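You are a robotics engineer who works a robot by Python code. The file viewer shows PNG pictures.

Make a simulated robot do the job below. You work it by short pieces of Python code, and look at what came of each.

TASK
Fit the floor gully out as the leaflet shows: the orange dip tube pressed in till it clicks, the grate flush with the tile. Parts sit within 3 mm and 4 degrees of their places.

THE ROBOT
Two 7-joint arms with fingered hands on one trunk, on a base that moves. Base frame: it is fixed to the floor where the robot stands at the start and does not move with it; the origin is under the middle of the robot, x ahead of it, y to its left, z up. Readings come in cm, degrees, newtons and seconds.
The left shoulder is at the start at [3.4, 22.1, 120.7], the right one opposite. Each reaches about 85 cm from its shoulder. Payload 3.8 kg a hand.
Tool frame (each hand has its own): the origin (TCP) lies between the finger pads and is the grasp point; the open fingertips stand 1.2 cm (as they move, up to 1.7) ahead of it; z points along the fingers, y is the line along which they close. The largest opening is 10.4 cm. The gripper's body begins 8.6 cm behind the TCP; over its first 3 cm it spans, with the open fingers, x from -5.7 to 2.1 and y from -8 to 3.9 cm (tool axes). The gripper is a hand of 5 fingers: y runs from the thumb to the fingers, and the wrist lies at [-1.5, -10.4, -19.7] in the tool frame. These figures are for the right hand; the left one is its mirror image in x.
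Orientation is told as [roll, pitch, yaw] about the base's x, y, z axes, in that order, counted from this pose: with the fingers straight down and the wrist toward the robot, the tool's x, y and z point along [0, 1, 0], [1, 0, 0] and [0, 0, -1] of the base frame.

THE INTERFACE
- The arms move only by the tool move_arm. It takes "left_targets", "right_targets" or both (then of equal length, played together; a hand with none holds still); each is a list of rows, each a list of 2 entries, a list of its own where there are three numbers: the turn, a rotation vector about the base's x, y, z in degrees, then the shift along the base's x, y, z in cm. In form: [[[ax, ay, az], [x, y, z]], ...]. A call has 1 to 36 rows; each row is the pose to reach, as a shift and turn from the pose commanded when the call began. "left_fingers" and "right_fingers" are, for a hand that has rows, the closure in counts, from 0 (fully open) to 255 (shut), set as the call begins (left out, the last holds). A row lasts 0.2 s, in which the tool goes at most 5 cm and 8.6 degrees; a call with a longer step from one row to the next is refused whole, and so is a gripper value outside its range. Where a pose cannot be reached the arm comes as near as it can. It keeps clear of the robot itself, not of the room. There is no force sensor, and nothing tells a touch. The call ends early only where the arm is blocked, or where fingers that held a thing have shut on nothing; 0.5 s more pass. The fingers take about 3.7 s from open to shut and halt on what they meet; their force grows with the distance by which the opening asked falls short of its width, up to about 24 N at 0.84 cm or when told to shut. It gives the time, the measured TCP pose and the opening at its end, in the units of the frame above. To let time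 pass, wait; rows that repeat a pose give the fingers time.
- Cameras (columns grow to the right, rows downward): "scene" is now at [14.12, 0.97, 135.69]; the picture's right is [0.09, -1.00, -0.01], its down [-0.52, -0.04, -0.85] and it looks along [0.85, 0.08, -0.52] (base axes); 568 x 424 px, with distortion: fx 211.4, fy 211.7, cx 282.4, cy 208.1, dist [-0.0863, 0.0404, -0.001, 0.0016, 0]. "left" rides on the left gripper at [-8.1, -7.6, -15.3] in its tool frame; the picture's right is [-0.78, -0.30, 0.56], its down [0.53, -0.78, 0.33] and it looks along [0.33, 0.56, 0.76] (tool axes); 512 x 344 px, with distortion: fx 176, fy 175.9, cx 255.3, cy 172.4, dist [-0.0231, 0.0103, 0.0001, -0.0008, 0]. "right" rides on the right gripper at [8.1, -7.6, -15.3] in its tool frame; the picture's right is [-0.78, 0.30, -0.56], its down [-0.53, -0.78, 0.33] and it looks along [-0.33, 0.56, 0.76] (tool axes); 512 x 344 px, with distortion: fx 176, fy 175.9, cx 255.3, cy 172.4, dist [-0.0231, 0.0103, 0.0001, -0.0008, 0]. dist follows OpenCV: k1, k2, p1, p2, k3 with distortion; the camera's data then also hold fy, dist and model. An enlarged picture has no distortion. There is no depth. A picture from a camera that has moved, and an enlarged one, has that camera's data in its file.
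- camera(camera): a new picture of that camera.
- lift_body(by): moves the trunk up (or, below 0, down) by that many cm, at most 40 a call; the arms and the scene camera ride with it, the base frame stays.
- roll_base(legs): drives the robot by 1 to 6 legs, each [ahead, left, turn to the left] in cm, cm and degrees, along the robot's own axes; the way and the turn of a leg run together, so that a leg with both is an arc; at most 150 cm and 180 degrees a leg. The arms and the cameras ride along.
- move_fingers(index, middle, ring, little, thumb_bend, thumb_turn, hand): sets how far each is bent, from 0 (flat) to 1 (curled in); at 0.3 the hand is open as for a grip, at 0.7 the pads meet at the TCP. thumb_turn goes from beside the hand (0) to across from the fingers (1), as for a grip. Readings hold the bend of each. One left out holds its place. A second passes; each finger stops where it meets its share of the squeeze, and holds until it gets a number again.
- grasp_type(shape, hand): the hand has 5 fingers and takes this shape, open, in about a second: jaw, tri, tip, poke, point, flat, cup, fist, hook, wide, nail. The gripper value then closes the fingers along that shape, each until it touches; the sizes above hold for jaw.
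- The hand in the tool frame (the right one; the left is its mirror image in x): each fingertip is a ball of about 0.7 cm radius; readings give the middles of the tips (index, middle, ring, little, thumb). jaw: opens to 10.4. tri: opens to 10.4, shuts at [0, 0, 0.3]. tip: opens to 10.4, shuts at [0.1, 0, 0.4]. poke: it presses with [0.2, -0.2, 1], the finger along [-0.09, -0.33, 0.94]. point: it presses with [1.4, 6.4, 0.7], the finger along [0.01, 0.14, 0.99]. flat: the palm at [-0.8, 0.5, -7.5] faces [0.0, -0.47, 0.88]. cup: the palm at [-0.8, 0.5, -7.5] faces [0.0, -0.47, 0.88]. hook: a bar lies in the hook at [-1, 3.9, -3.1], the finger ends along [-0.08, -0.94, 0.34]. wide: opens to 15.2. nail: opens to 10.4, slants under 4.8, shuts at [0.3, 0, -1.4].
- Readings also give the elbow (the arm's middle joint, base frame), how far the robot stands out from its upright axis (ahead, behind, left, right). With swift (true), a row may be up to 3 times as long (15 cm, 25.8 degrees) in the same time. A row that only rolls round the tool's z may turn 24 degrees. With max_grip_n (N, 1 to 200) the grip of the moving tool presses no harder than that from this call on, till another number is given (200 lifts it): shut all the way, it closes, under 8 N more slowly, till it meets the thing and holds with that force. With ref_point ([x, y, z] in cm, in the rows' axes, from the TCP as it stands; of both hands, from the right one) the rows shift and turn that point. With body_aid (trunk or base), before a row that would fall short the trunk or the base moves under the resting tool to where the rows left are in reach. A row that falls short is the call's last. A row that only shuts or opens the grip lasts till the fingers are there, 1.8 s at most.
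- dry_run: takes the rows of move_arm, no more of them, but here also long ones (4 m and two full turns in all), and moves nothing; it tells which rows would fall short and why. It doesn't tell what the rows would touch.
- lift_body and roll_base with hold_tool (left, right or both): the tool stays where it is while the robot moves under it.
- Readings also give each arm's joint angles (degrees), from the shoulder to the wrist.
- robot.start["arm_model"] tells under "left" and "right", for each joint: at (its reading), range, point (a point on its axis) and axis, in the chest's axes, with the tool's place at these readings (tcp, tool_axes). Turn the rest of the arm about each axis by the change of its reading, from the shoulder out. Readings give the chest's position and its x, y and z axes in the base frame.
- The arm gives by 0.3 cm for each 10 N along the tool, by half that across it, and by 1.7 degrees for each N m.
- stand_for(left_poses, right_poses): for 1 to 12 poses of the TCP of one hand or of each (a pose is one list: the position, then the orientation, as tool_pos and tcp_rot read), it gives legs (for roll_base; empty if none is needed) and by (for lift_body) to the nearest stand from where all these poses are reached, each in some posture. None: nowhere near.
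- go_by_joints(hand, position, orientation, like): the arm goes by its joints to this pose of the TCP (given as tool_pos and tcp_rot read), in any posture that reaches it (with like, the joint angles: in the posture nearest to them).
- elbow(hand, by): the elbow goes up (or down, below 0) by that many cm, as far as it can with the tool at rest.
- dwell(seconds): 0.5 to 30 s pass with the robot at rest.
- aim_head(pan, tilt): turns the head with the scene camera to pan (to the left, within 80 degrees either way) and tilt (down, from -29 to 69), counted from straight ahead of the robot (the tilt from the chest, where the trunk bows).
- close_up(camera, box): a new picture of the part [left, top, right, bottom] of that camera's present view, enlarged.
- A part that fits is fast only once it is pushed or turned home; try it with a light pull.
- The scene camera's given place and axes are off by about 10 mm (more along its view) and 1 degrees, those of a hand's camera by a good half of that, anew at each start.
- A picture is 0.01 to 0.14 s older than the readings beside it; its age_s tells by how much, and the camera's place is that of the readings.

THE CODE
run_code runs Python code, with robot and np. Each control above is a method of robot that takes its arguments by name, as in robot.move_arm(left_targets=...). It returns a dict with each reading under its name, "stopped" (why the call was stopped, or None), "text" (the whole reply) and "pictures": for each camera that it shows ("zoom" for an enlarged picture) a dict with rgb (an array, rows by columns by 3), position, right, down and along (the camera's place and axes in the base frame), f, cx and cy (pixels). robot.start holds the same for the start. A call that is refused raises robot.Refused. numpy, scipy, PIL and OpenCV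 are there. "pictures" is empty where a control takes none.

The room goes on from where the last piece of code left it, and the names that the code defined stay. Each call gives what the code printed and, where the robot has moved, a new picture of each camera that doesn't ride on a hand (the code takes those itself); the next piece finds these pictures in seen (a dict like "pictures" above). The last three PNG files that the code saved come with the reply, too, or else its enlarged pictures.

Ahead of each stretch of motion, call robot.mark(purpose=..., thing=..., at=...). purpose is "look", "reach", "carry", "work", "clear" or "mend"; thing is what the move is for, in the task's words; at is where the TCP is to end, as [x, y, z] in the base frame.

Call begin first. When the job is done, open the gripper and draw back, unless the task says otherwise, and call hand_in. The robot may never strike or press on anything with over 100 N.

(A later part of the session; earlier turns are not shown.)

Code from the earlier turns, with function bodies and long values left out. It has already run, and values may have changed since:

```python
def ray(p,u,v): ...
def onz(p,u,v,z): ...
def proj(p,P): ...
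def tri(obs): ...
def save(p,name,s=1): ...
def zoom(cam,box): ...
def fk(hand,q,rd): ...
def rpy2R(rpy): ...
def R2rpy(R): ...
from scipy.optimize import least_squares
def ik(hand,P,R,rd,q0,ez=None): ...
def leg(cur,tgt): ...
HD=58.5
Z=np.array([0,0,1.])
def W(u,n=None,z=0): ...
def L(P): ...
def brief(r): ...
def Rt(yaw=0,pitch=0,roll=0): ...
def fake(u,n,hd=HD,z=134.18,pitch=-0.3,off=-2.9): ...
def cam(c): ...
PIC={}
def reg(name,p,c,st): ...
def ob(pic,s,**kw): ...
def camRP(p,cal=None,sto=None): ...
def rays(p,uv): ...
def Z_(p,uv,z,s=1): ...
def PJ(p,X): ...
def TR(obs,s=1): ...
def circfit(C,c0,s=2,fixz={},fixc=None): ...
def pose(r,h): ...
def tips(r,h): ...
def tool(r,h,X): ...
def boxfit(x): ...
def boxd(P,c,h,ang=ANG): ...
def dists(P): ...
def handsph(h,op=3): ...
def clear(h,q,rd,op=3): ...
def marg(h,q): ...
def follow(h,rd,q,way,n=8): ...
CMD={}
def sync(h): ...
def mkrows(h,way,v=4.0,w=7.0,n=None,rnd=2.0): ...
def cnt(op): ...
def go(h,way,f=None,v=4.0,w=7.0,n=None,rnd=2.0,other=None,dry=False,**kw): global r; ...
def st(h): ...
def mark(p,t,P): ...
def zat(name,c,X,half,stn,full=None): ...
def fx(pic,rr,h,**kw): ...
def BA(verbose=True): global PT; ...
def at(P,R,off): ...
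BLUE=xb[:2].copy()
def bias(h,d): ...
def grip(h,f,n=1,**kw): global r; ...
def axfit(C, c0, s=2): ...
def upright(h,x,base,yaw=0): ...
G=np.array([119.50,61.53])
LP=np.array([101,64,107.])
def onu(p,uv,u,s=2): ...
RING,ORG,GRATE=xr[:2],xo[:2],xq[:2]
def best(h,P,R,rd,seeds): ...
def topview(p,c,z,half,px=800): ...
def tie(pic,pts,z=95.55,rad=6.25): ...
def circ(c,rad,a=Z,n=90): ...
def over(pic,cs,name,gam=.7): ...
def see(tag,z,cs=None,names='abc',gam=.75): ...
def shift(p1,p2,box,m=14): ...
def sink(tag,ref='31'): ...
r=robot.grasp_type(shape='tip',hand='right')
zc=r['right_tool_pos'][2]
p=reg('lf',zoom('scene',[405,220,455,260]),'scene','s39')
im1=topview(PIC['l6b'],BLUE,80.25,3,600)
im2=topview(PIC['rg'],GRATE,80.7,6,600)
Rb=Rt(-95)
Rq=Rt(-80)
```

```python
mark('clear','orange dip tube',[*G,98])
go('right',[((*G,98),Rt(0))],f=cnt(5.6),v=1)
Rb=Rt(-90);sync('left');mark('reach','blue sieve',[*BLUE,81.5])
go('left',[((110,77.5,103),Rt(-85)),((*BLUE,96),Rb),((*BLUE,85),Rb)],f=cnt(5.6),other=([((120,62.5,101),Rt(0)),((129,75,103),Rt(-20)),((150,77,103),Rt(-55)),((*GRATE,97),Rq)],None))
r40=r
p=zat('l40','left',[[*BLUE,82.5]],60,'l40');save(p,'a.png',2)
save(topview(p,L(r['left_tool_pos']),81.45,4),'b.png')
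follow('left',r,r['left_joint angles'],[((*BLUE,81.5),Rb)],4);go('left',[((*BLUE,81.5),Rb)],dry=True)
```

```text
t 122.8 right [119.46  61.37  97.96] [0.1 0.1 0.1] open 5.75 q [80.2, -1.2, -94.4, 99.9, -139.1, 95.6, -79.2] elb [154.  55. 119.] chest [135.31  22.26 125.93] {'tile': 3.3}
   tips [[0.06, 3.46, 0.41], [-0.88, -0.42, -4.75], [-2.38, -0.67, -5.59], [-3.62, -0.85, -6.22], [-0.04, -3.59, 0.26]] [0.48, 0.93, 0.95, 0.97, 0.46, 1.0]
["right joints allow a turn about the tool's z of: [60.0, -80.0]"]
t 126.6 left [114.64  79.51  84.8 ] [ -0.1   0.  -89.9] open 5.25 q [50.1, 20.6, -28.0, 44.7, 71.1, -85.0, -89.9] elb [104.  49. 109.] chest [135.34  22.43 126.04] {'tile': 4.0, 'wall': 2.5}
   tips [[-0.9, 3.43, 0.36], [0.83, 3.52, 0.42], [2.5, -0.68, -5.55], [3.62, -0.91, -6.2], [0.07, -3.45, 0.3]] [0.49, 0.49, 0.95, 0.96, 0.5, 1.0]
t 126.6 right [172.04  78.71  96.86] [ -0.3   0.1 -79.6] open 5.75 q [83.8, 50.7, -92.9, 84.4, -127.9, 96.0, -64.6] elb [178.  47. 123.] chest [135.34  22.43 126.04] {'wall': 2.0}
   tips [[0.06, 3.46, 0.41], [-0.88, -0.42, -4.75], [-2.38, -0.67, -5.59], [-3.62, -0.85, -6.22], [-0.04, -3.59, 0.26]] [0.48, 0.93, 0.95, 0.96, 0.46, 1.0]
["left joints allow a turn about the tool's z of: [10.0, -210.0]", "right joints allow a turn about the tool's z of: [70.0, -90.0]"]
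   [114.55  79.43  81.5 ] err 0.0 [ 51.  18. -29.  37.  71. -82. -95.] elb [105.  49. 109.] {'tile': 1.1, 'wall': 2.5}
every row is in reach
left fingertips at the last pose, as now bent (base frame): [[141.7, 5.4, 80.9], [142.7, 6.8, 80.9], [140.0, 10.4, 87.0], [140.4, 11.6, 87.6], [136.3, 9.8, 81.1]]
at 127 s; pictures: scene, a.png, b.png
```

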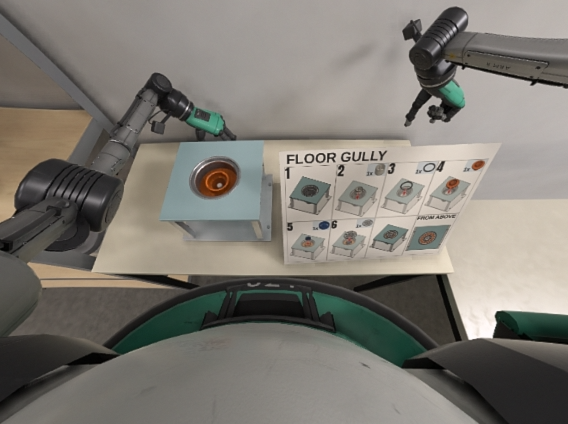

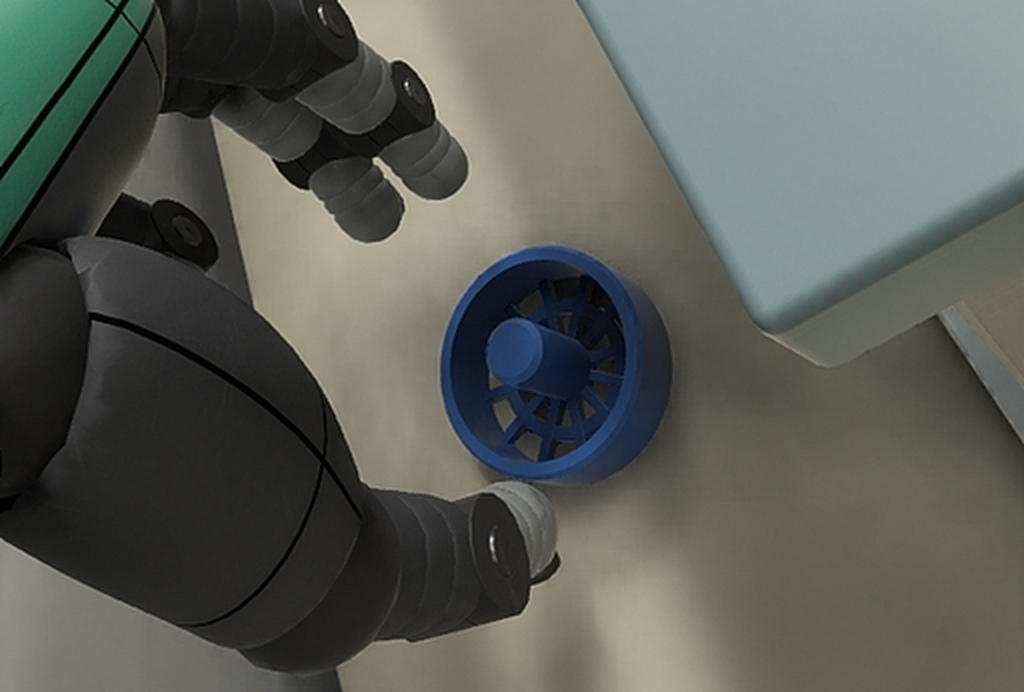

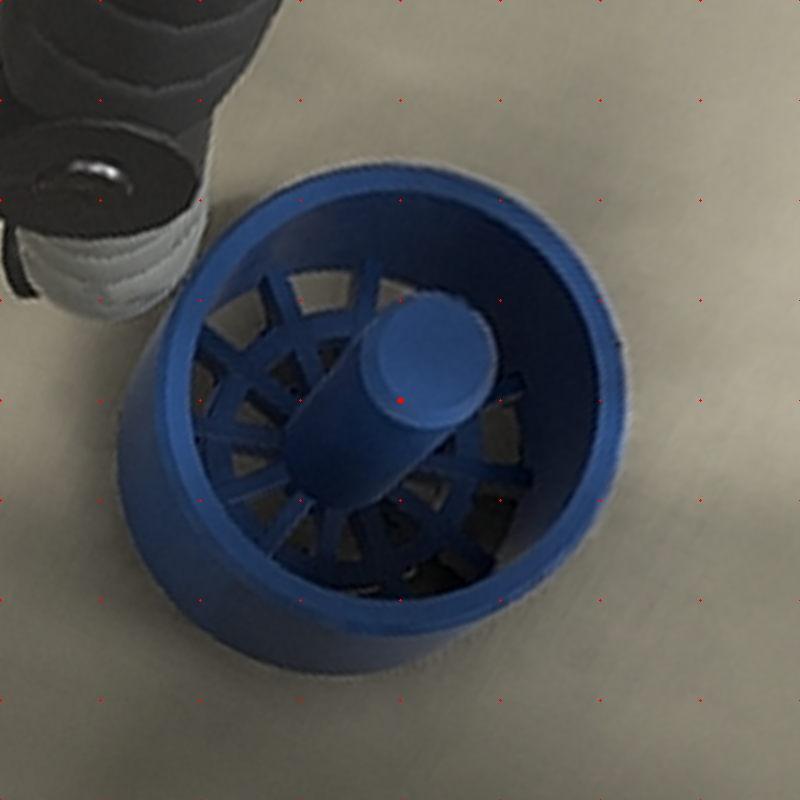

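```python
bias('left',[.07,0,-.17])
go('left',[((*BLUE,81.5),Rb)],v=.6)
p=zat('l41','left',[[*BLUE,81.5]],60,'l41');save(p,'a.png',2)
if abs(r['left_tool_pos'][2]-81.5)<.25: grip('left',255,max_grip_n=5)
p=zat('l42','left',[[*BLUE,81.5]],60,'l42');save(p,'b.png',2)
```

```text
t 128.3 left [114.41  79.52  81.64] [ -0.1   0.1 -89.9] open 5.25 q [51.2, 18.0, -28.3, 36.3, 70.5, -81.7, -95.3] elb [105.  49. 109.] chest [135.34  22.45 126.04] {'tile': 1.1, 'wall': 2.5}
   tips [[-0.9, 3.43, 0.36], [0.83, 3.52, 0.42], [2.5, -0.68, -5.55], [3.62, -0.91, -6.2], [0.07, -3.45, 0.3]] [0.49, 0.49, 0.95, 0.96, 0.5, 1.0]
["left joints allow a turn about the tool's z of: [0.0, -200.0]"]
t 129.7 left [114.42  79.52  81.67] [ -0.1   0.  -89.9] open 4.03 q [51.2, 18.1, -28.3, 36.4, 70.5, -81.7, -95.3] elb [105.  49. 109.] chest [135.33  22.45 126.04] {'tile': 1.2, 'wall': 2.5}
   tips [[-0.96, 2.86, 0.36], [0.83, 2.84, 0.36], [2.48, -0.72, -5.97], [3.57, -0.8, -6.54], [-0.02, -2.74, 0.36]] [0.54, 0.54, 0.98, 0.99, 0.55, 1.0]
["left joints allow a turn about the tool's z of: [0.0, -200.0]"]
at 130 s; pictures: scene, a.png, b.png
```

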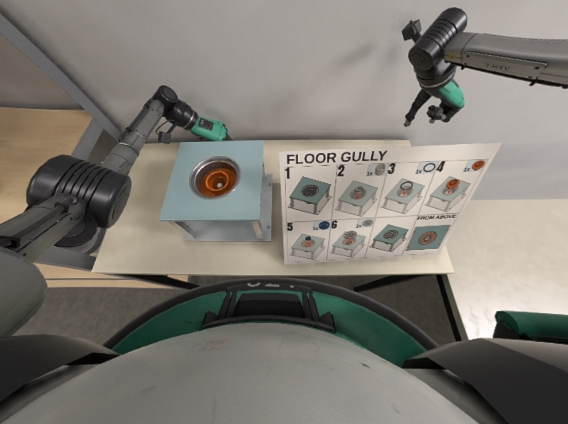

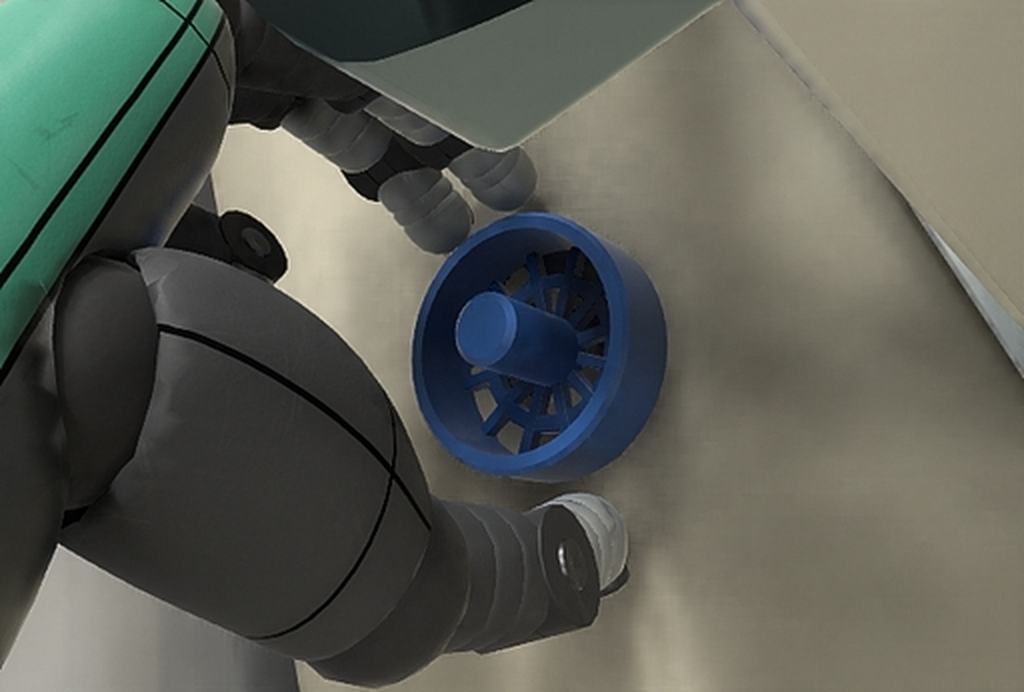

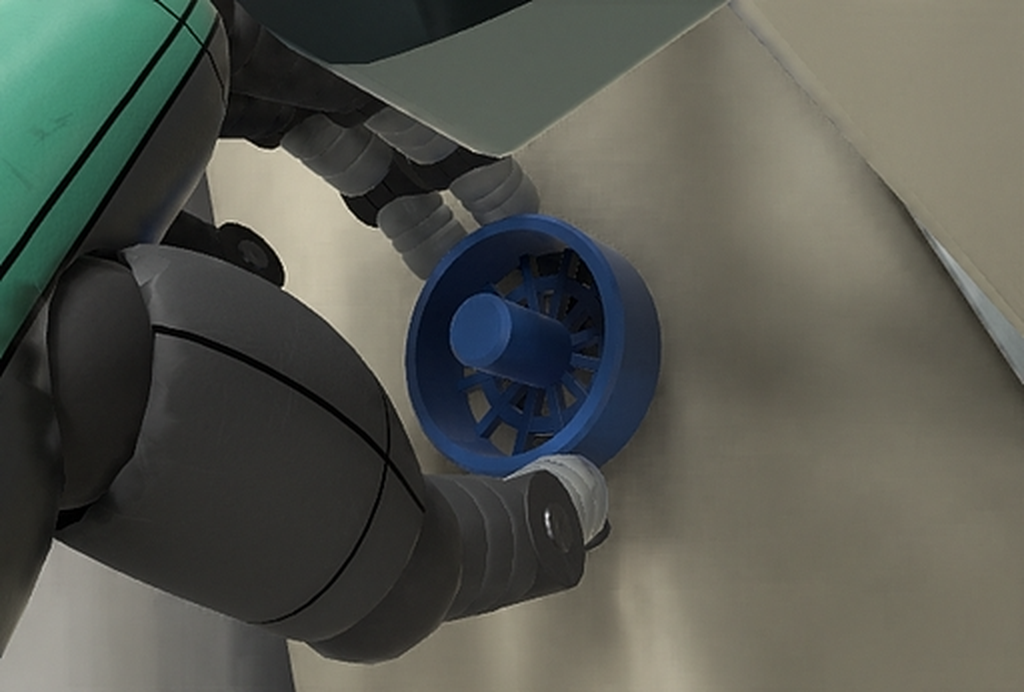

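```python
mark('carry','blue sieve',[*G,94.7])
go('left',[((*BLUE,84.5),Rb)],v=.9)
p=zat('l43','left',[[*BLUE,84.5]],60,'l43');save(p,'a.png',2)
print(shift('l42','l43',[420,230,650,440])-shift('l42','l43',[40,240,330,420]))
```

```text
t 131.1 left [114.62  79.6   84.56] [ -0.1   0.  -89.9] open 4.03 q [50.0, 20.4, -27.6, 44.4, 70.6, -85.0, -90.1] elb [104.  48. 109.] chest [135.34  22.46 126.04] {'tile': 3.9, 'wall': 2.5}
   tips [[-0.78, 2.79, 0.43], [0.83, 2.84, 0.36], [2.51, -0.56, -6.39], [3.67, -0.67, -6.92], [0.02, -2.93, 0.29]] [0.53, 0.54, 1.0, 1.0, 0.55, 1.0]
["left joints allow a turn about the tool's z of: [10.0, -210.0]"]
[-0.5  0. ]
at 131 s; pictures: scene, a.png
```

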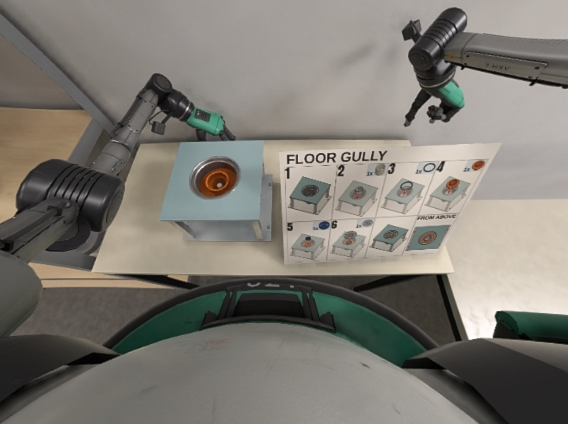

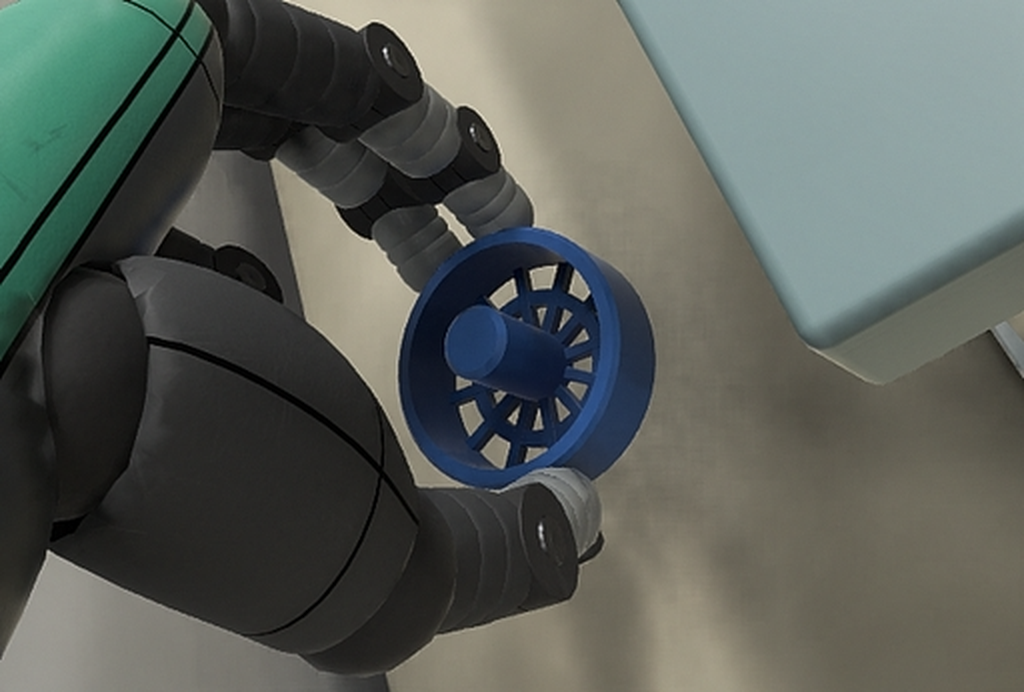

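```python
Rs=Rt(-50.3)
way=[((*BLUE,100.5),Rt(-85)),((*G,100),Rs),((*G,96.3),Rs)]
go('left',way,v=2.6,w=6,rnd=1.5)
r44=r
save(zat('l44','left',[[*G,95]],80,'l44'),'a.png',2);save(zat('l44z','left',[[*G,95]],45,'l44'),'b.png',2);save(zat('s44','scene',[[*G,95]],26,'s44'),'c.png',2)
```

```text
t 134.9 left [119.62  61.61  96.22] [  0.    0.  -50.3] open 4.07 q [5.6, 41.8, -11.6, 130.3, 55.3, -78.9, -12.6] elb [ 94.  31. 104.] chest [135.33  22.44 126.09] {'tile': 1.6}
   tips [[-0.83, 2.8, 0.39], [0.83, 2.84, 0.36], [2.53, -0.53, -6.35], [3.67, -0.67, -6.92], [0.02, -2.93, 0.29]] [0.54, 0.54, 1.0, 1.0, 0.55, 1.0]
["left joints allow a turn about the tool's z of: [190.0, -100.0]"]
at 135 s; pictures: scene, a.png, b.png, c.png
```

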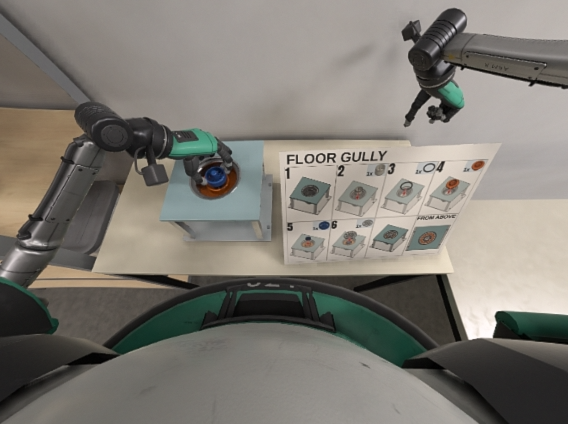

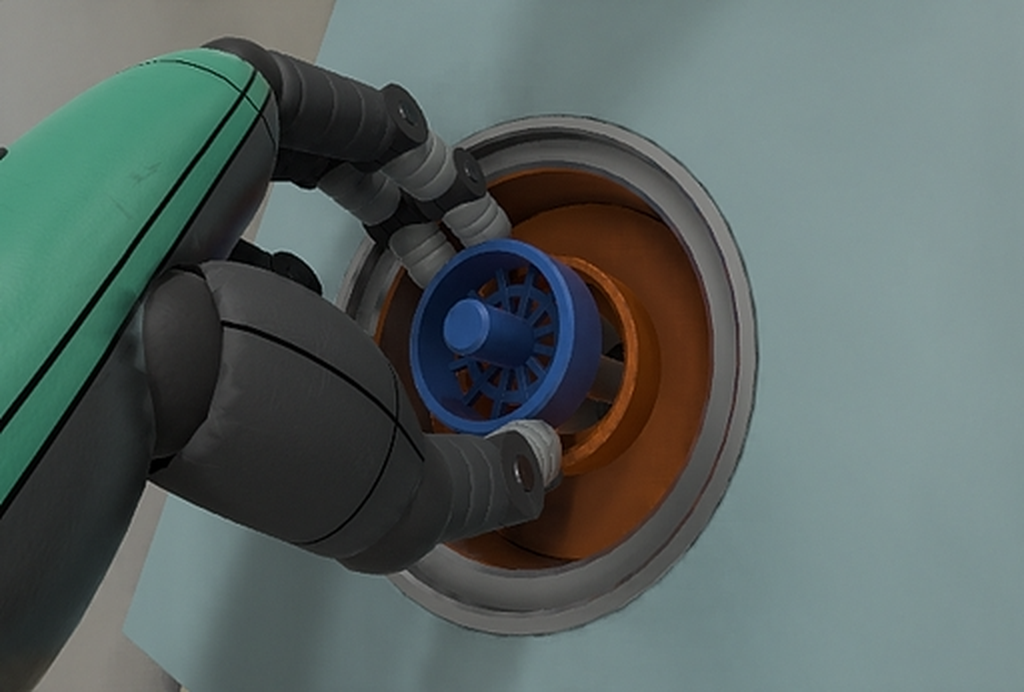

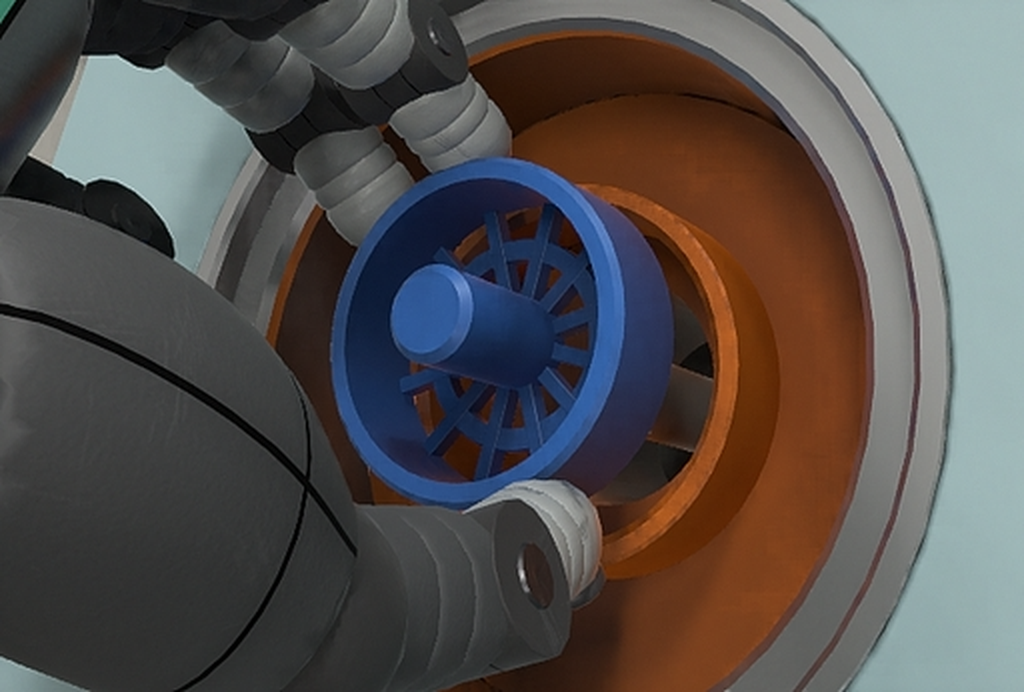

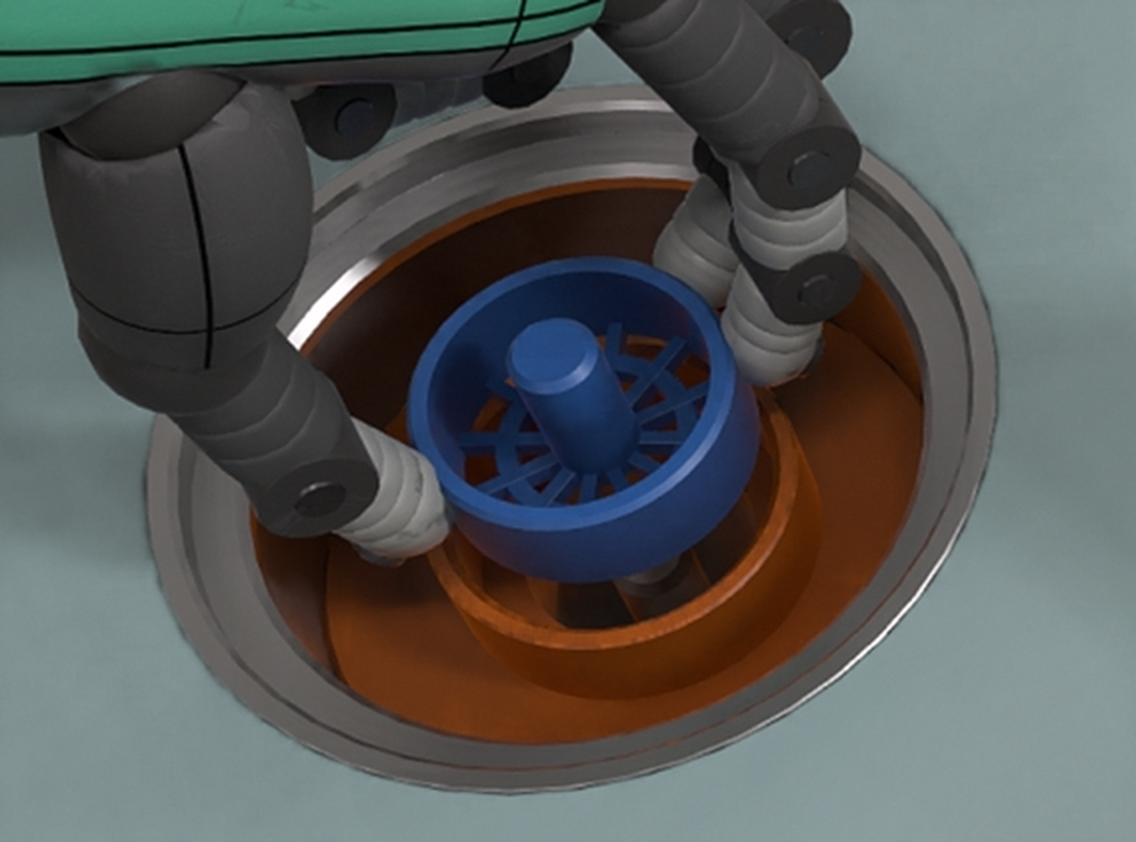

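```python
tie('l44',[(558,113),(760,355),(525,636),(345,275)]);tie('s44',[(143,490),(1000,385),(510,796),(620,84)])
xc=axfit([(0,2.45,[('l44z',[(713,375),(690,275),(660,505)]),('s44',[(570,631),(779,465)])]),(-.1,2.85,[('l44z',[(740,375),(590,183)]),('s44',[(573,650),(799,465)])]),(-1.5,2.85,[('l44z',[(780,380),(625,580)]),('s44',[(605,699),(823,515)])])],[*G,93.7])
xs=axfit([(1.38,2.365,[('l44z',[(332,350),(493,157),(625,310),(468,507)]),('s44',[(406,412),(590,256),(735,378),(550,531)])]),
 (1.5,2.05,[('l44z',[(597,310),(466,483)]),('s44',[(550,508),(710,372)])]),
 (.12,2.365,[('l44z',[(674,330)]),('s44',[(580,583),(760,430)])]),
 (2.27,.66,[('l44z',[(391,317),(436,264),(473,310),(428,365)]),('s44',[(506,362),(560,318),(599,353),(548,395)])])],[*G,94.6])
print(tool(r,'left',xs[:3]))
X=Z_(PIC['l42'],[(405,360),(533,214),(626,330),(495,476)],81.38,2)[:,:2];c=least_squares(lambda c:np.linalg.norm(X-c[:2],axis=1)-c[2],[*BLUE,2.4]).x;print(c,tool(dict(left_tool_pos=W(114.42,79.52,81.67),left_tcp_rot=[-.1,0,HD-89.9]),'left',[*c[:2],80]))
cs=[circ(xs[:3]+Z*1.38,2.365,n=40),circ(xs[:3]+Z*.12,2.365,n=40),circ(xc[:3],2.45,n=40),circ([*G,93.7],2.45,n=40)]
over('l44z',cs,'a.png');over('s44',cs,'b.png')
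```

```text
l44 shift [0.07 0.09 0.  ] [-0.02 -0.03 -0.03 -0.04]
s44 shift [0.01 0.08 0.  ] [-0.01 -0.01 -0.01 -0.01]
base [119.48  61.59  93.65] tilt deg [ 0.12 -0.43] rms 0.045 sd [0.02 0.03 0.06] [0.95 1.  ]
base [119.67  61.58  94.82] tilt deg [-0.58 -0.61] rms 0.027 sd [0.02 0.03 0.04] [0.74 0.46]
[-0.06  0.02  1.4 ]
[114.77  79.54   2.4 ] [0.02 0.35 1.67]
at 135 s; pictures: a.png, b.png
```

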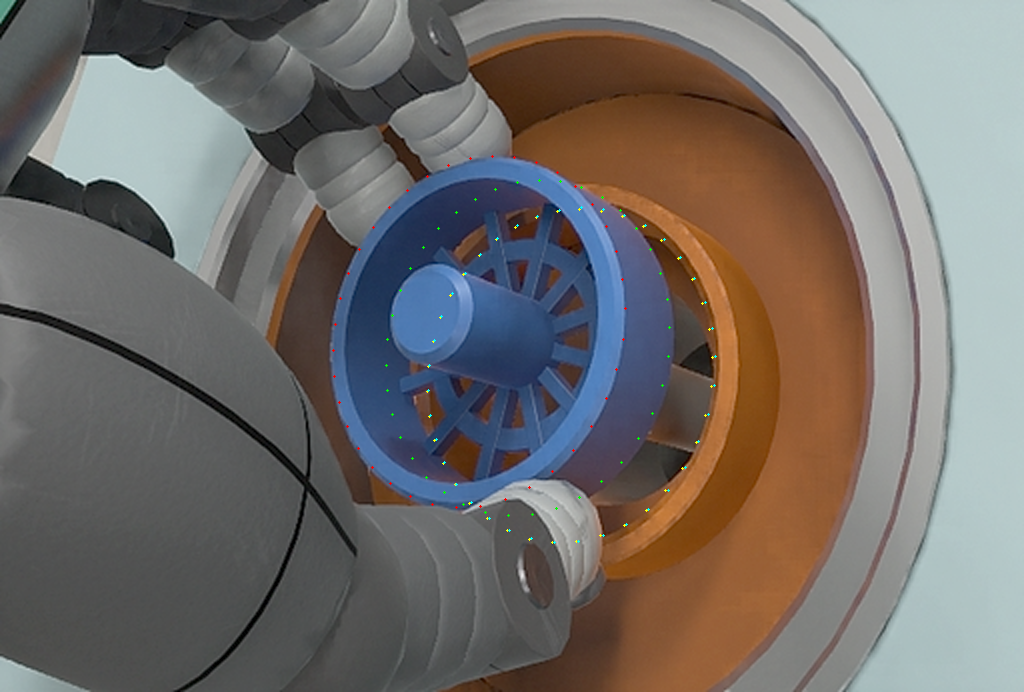

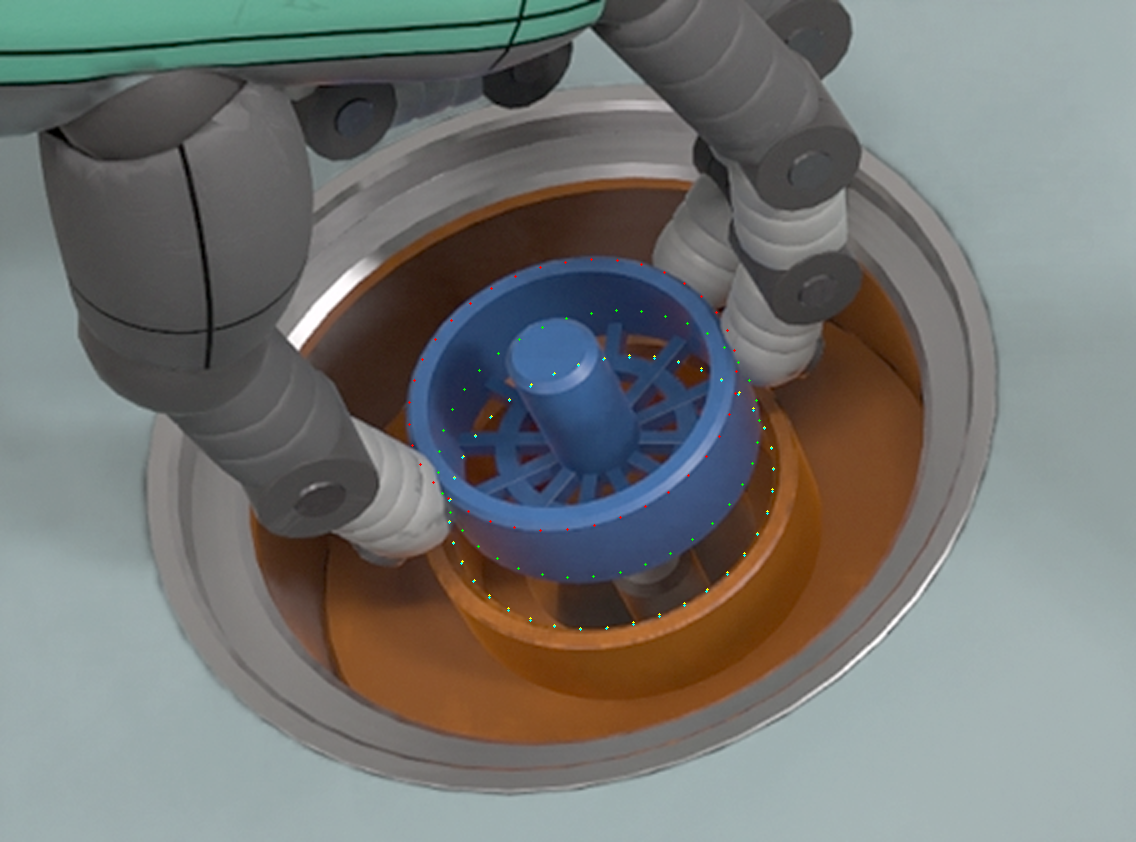

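```python
p0=L(CMD['left'][0])+[-.18,-.05,0]
go('left',[(p0-[0,0,.95],Rs)],v=.35)
def chk(tag,zb):
    zat('l'+tag,'left',[[*G,94.5]],45,'l'+tag);zat('s'+tag,'scene',[[*G,94.5]],20,'s'+tag)
    cs=[circ([*G,zb+1.38],2.365,n=40),circ([*G,93.6],2.85,n=40)]
    over('l'+tag,cs,'a.png');over('s'+tag,cs,'b.png')
chk('45',93.87)
```

```text
t 136.2 left [119.37  61.48  95.28] [  0.    0.1 -50.3] open 4.01 q [4.3, 42.0, -11.5, 129.7, 55.0, -77.5, -13.7] elb [ 94.  30. 104.] chest [135.33  22.44 126.09] {'tile': 0.7}
   tips [[-0.83, 2.8, 0.39], [0.75, 2.82, 0.43], [2.53, -0.53, -6.35], [3.67, -0.67, -6.92], [0.09, -2.92, 0.32]] [0.54, 0.54, 1.0, 1.0, 0.55, 1.0]
["left joints allow a turn about the tool's z of: [190.0, -110.0]"]
at 136 s; pictures: scene, a.png, b.png
```

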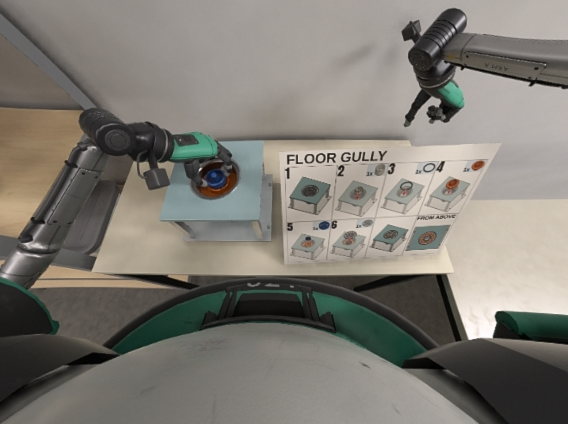

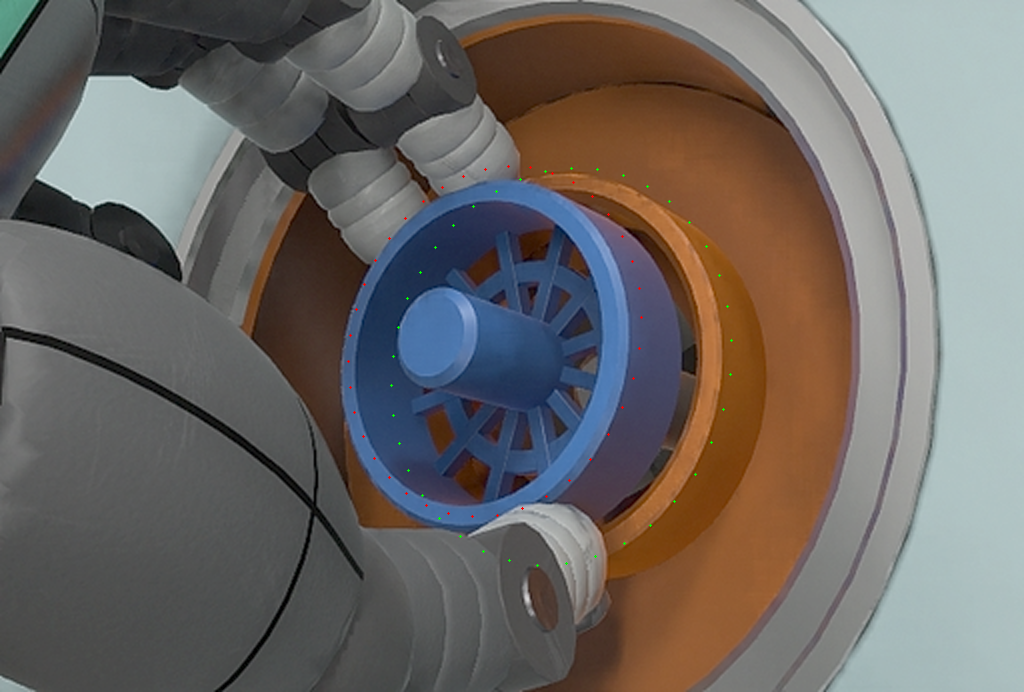

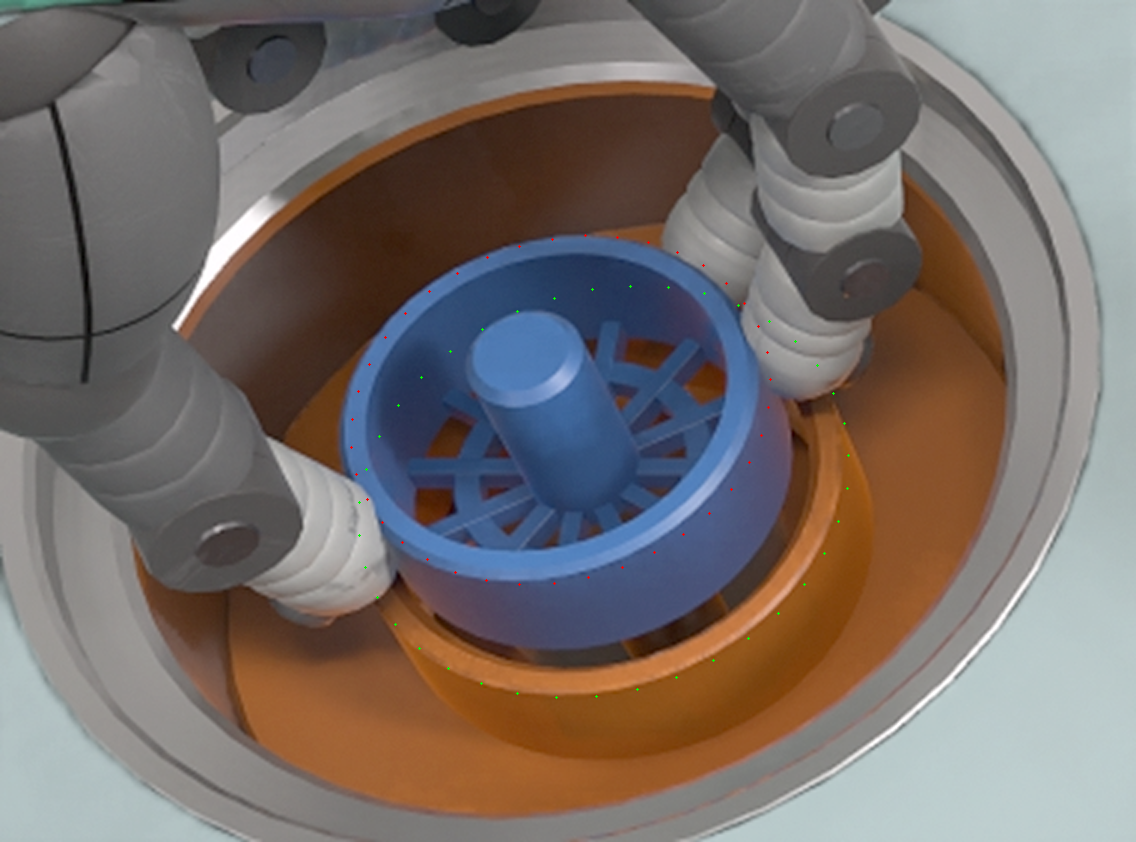

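```python
p0=p0+[.08,0,0]
go('left',[(p0-[0,0,1.55],Rs)],v=.25)
chk('46',93.27)
```

```text
t 137.2 left [119.36  61.62  94.98] [  0.2  -0.3 -50.3] open 3.98 q [3.8, 41.0, -11.3, 129.3, 54.2, -77.4, -14.4] elb [ 94.  30. 104.] chest [135.32  22.39 126.08] {'tile': 0.3}
   tips [[-0.83, 2.8, 0.39], [0.81, 2.67, 0.32], [2.53, -0.53, -6.35], [3.67, -0.67, -6.92], [0.09, -2.92, 0.32]] [0.54, 0.54, 1.0, 1.0, 0.55, 1.0]
["left joints allow a turn about the tool's z of: [190.0, -110.0]"]
at 137 s; pictures: scene, a.png, b.png
```

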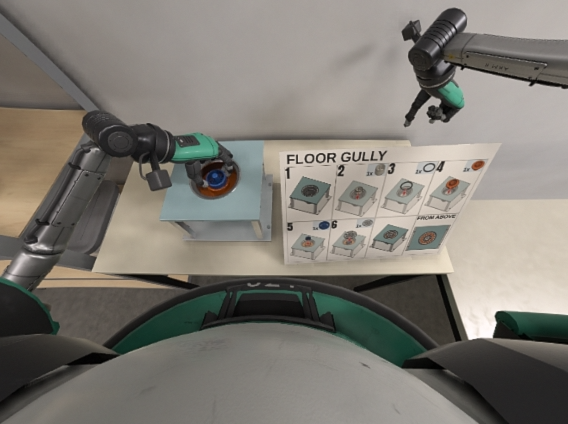

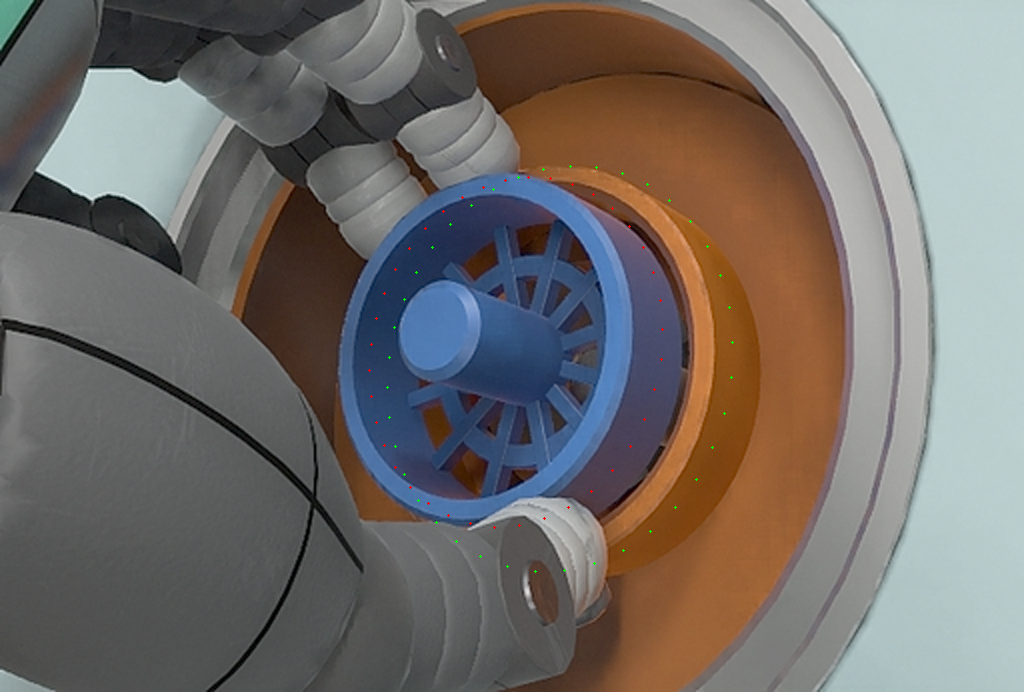

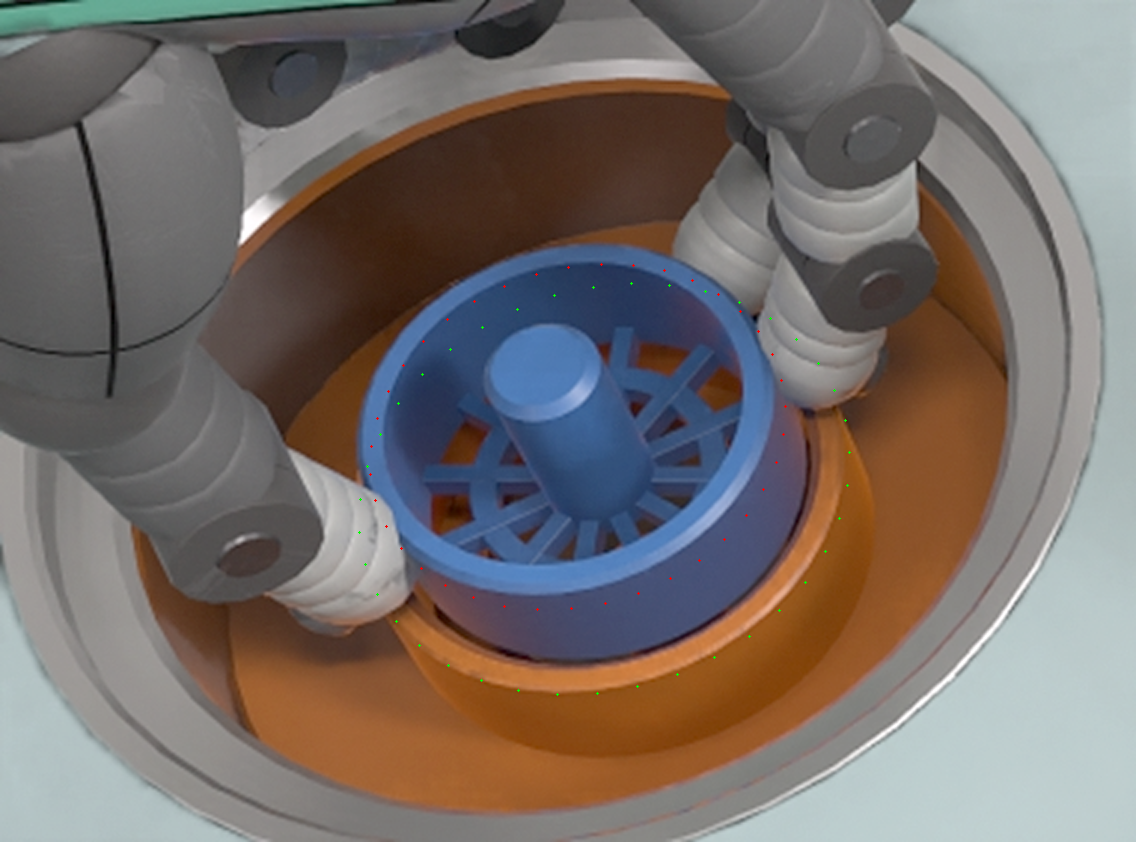

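```python
xc=axfit([(0,2.45,[('l46',[(691,350),(640,215),(640,490)]),('s46',[(570,664),(817,450)])]),(-.1,2.85,[('l46',[(716,350),(570,166)]),('s46',[(575,691),(846,455)])]),(-1.5,2.85,[('l46',[(761,375),(615,577)]),('s46',[(612,757),(876,525)])])],[*G,93.7])
xs=axfit([(1.38,2.365,[('l46',[(338,365),(505,173),(634,330),(468,524)]),('s46',[(358,445),(600,243),(776,405),(548,594)])]),
 (1.5,2.05,[('l46',[(606,330),(474,500)]),('s46',[(548,563),(743,400)])]),
 (.12,2.365,[('l46',[(683,350)]),('s46',[(580,660),(808,465)])]),
 (2.27,.66,[('l46',[(399,333),(445,280),(481,327),(436,381)]),('s46',[(484,381),(550,324),(603,370),(540,422)])])],[*G,93.6])
```

```text
base [119.46  61.69  93.59] tilt deg [-0.23 -1.13] rms 0.068 sd [0.01 0.03 0.06] [1.01 0.96]
base [119.44  61.76  93.51] tilt deg [-0.13 -1.95] rms 0.088 sd [0.02 0.03 0.04] [0.76 0.49]
at 137 s; pictures: none, as the robot has not moved
```

```python
mark('clear','blue sieve',LP)
go('left',[(p0+[0,-.05,-1.4],Rs)],f=cnt(4.7),n=3)
go('left',[(p0+[0,0,.8],Rs)],v=.7)
chk('47',92.2)
```

```text
t 138.8 left [119.42  61.5   94.83] [  0.1   0.  -50.3] open 4.71 q [3.6, 41.1, -11.3, 129.4, 54.2, -77.4, -14.4] elb [ 94.  30. 104.] chest [135.33  22.42 126.07] {'tile': 0.2}
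   tips [[-0.93, 3.0, 0.41], [0.91, 3.11, 0.47], [2.5, -0.69, -5.81], [3.72, -0.63, -6.48], [-0.09, -3.21, 0.26]] [0.52, 0.52, 0.97, 0.99, 0.53, 1.0]
["left joints allow a turn about the tool's z of: [190.0, -110.0]"]
t 140.2 left [119.25  61.61  97.21] [  0.1  -0.1 -50.3] open 4.67 q [6.3, 41.6, -10.4, 130.8, 56.2, -80.4, -12.5] elb [ 94.  31. 104.] chest [135.33  22.44 126.07] {'tile': 2.5}
   tips [[-0.93, 3.0, 0.41], [0.91, 3.11, 0.47], [2.54, -0.72, -5.54], [3.63, -0.82, -6.22], [-0.09, -3.21, 0.26]] [0.52, 0.52, 0.95, 0.96, 0.53, 1.0]
["left joints allow a turn about the tool's z of: [190.0, -100.0]"]
at 140 s; pictures: scene, a.png, b.png
```

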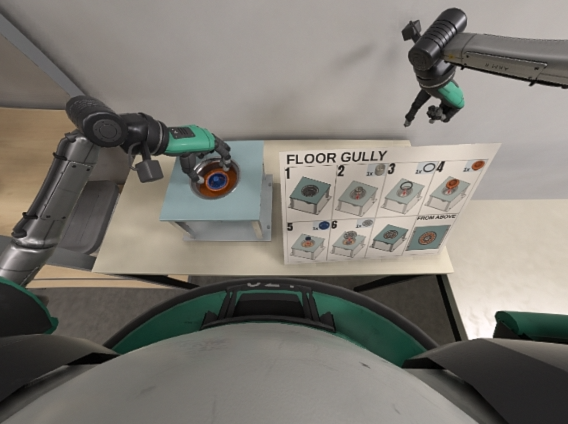

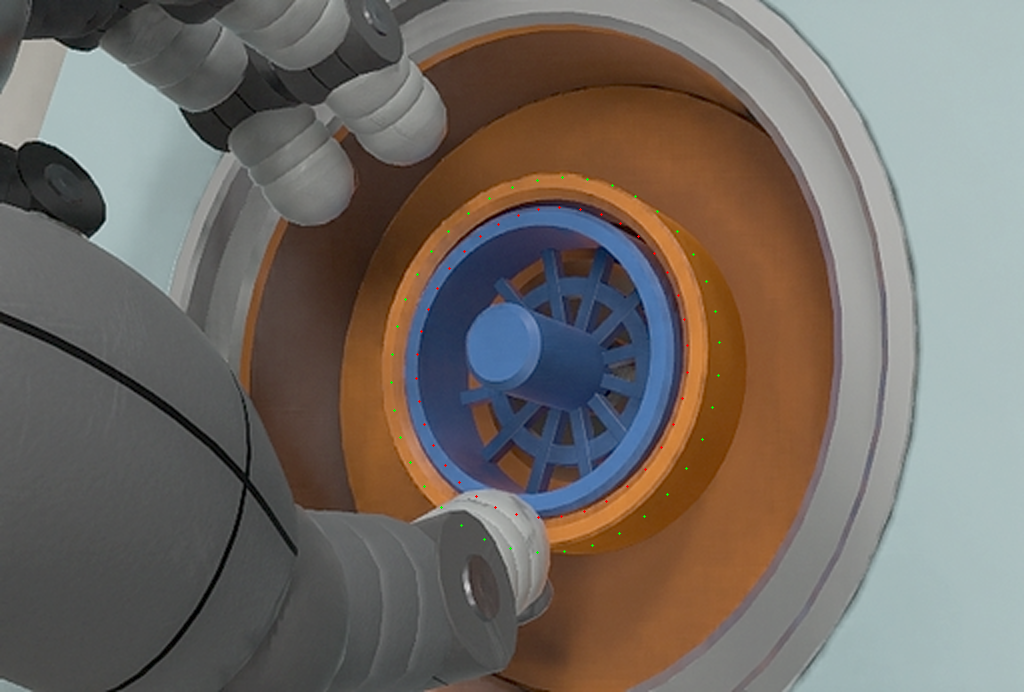

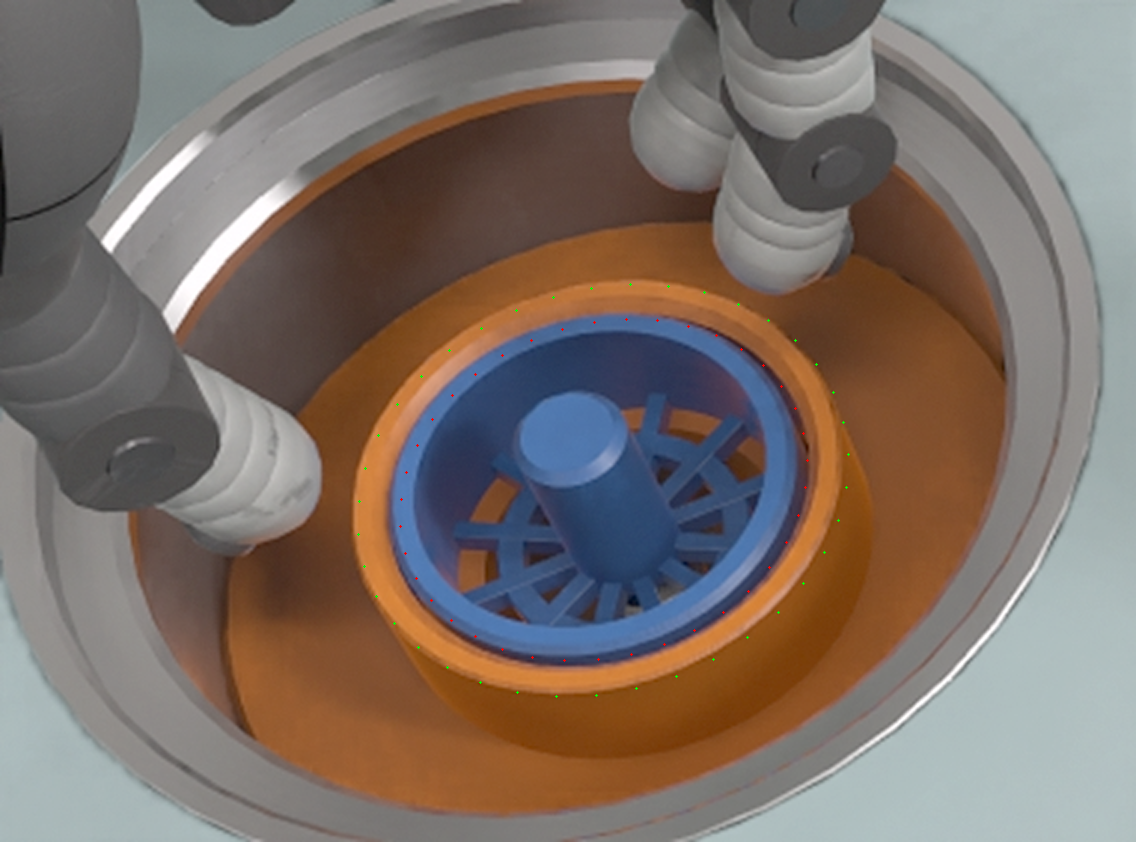

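```python
go('left',[(p0+[0,0,4.5],Rs),(LP,Rt(-60))],v=3.5)
mark('reach','grate',[*GRATE,82])
r=robot.grasp_type(shape='tri',hand='right')
for ez in (128,130,132):
    q,e,el=ik('right',W(*GRATE,97),Rq,r,np.array(r['right_joint angles']),ez);print(q.round(),el[2],r['right_elbow'][2]);follow('right',r,q,[((*GRATE,82),Rq)],4)
p=zat('r48','right',[[*GRATE,81.3]],45,'r48');save(p,'a.png',2);save(topview(p,GRATE,80.7,6.5),'b.png')
```

```text
t 142.3 left [100.89  63.86 107.1 ] [  0.1  -0.1 -59.6] open 4.67 q [12.3, 53.4, 15.1, 110.5, 87.7, -97.0, -40.5] elb [ 89.  32. 110.] chest [135.33  22.42 126.08] {'shelf': 5.9}
   tips [[-0.93, 3.0, 0.41], [0.91, 3.11, 0.47], [2.54, -0.72, -5.54], [3.63, -0.82, -6.22], [-0.09, -3.21, 0.26]] [0.52, 0.52, 0.95, 0.96, 0.53, 1.0]
["left joints allow a turn about the tool's z of: [140.0, -110.0]"]
[ 100.   48. -116.   85. -116.   88.  -59.] 127.47136696604696 122.89
   [172.09  78.55  82.  ] err 0.0 [  83.   38. -119.   69. -120.   73.  -53.] elb [173.  51. 120.] {'wall': 2.2, 'leaf': 1.3}
[ 106.   46. -124.   85. -111.   84.  -57.] 129.29411010677103 122.89
   [172.09  78.55  82.  ] err 0.0 [  87.   36. -127.   69. -115.   70.  -51.] elb [173.  51. 122.] {'wall': 2.2, 'leaf': 2.1}
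[ 111.   43. -132.   85. -107.   81.  -56.] 131.1197848047089 122.89
   [172.09  78.55  82.  ] err 0.0 [  90.   34. -134.   69. -110.   67.  -50.] elb [172.  52. 123.] {'wall': 2.2, 'leaf': 2.8}
at 143 s; pictures: scene, a.png, b.png
```

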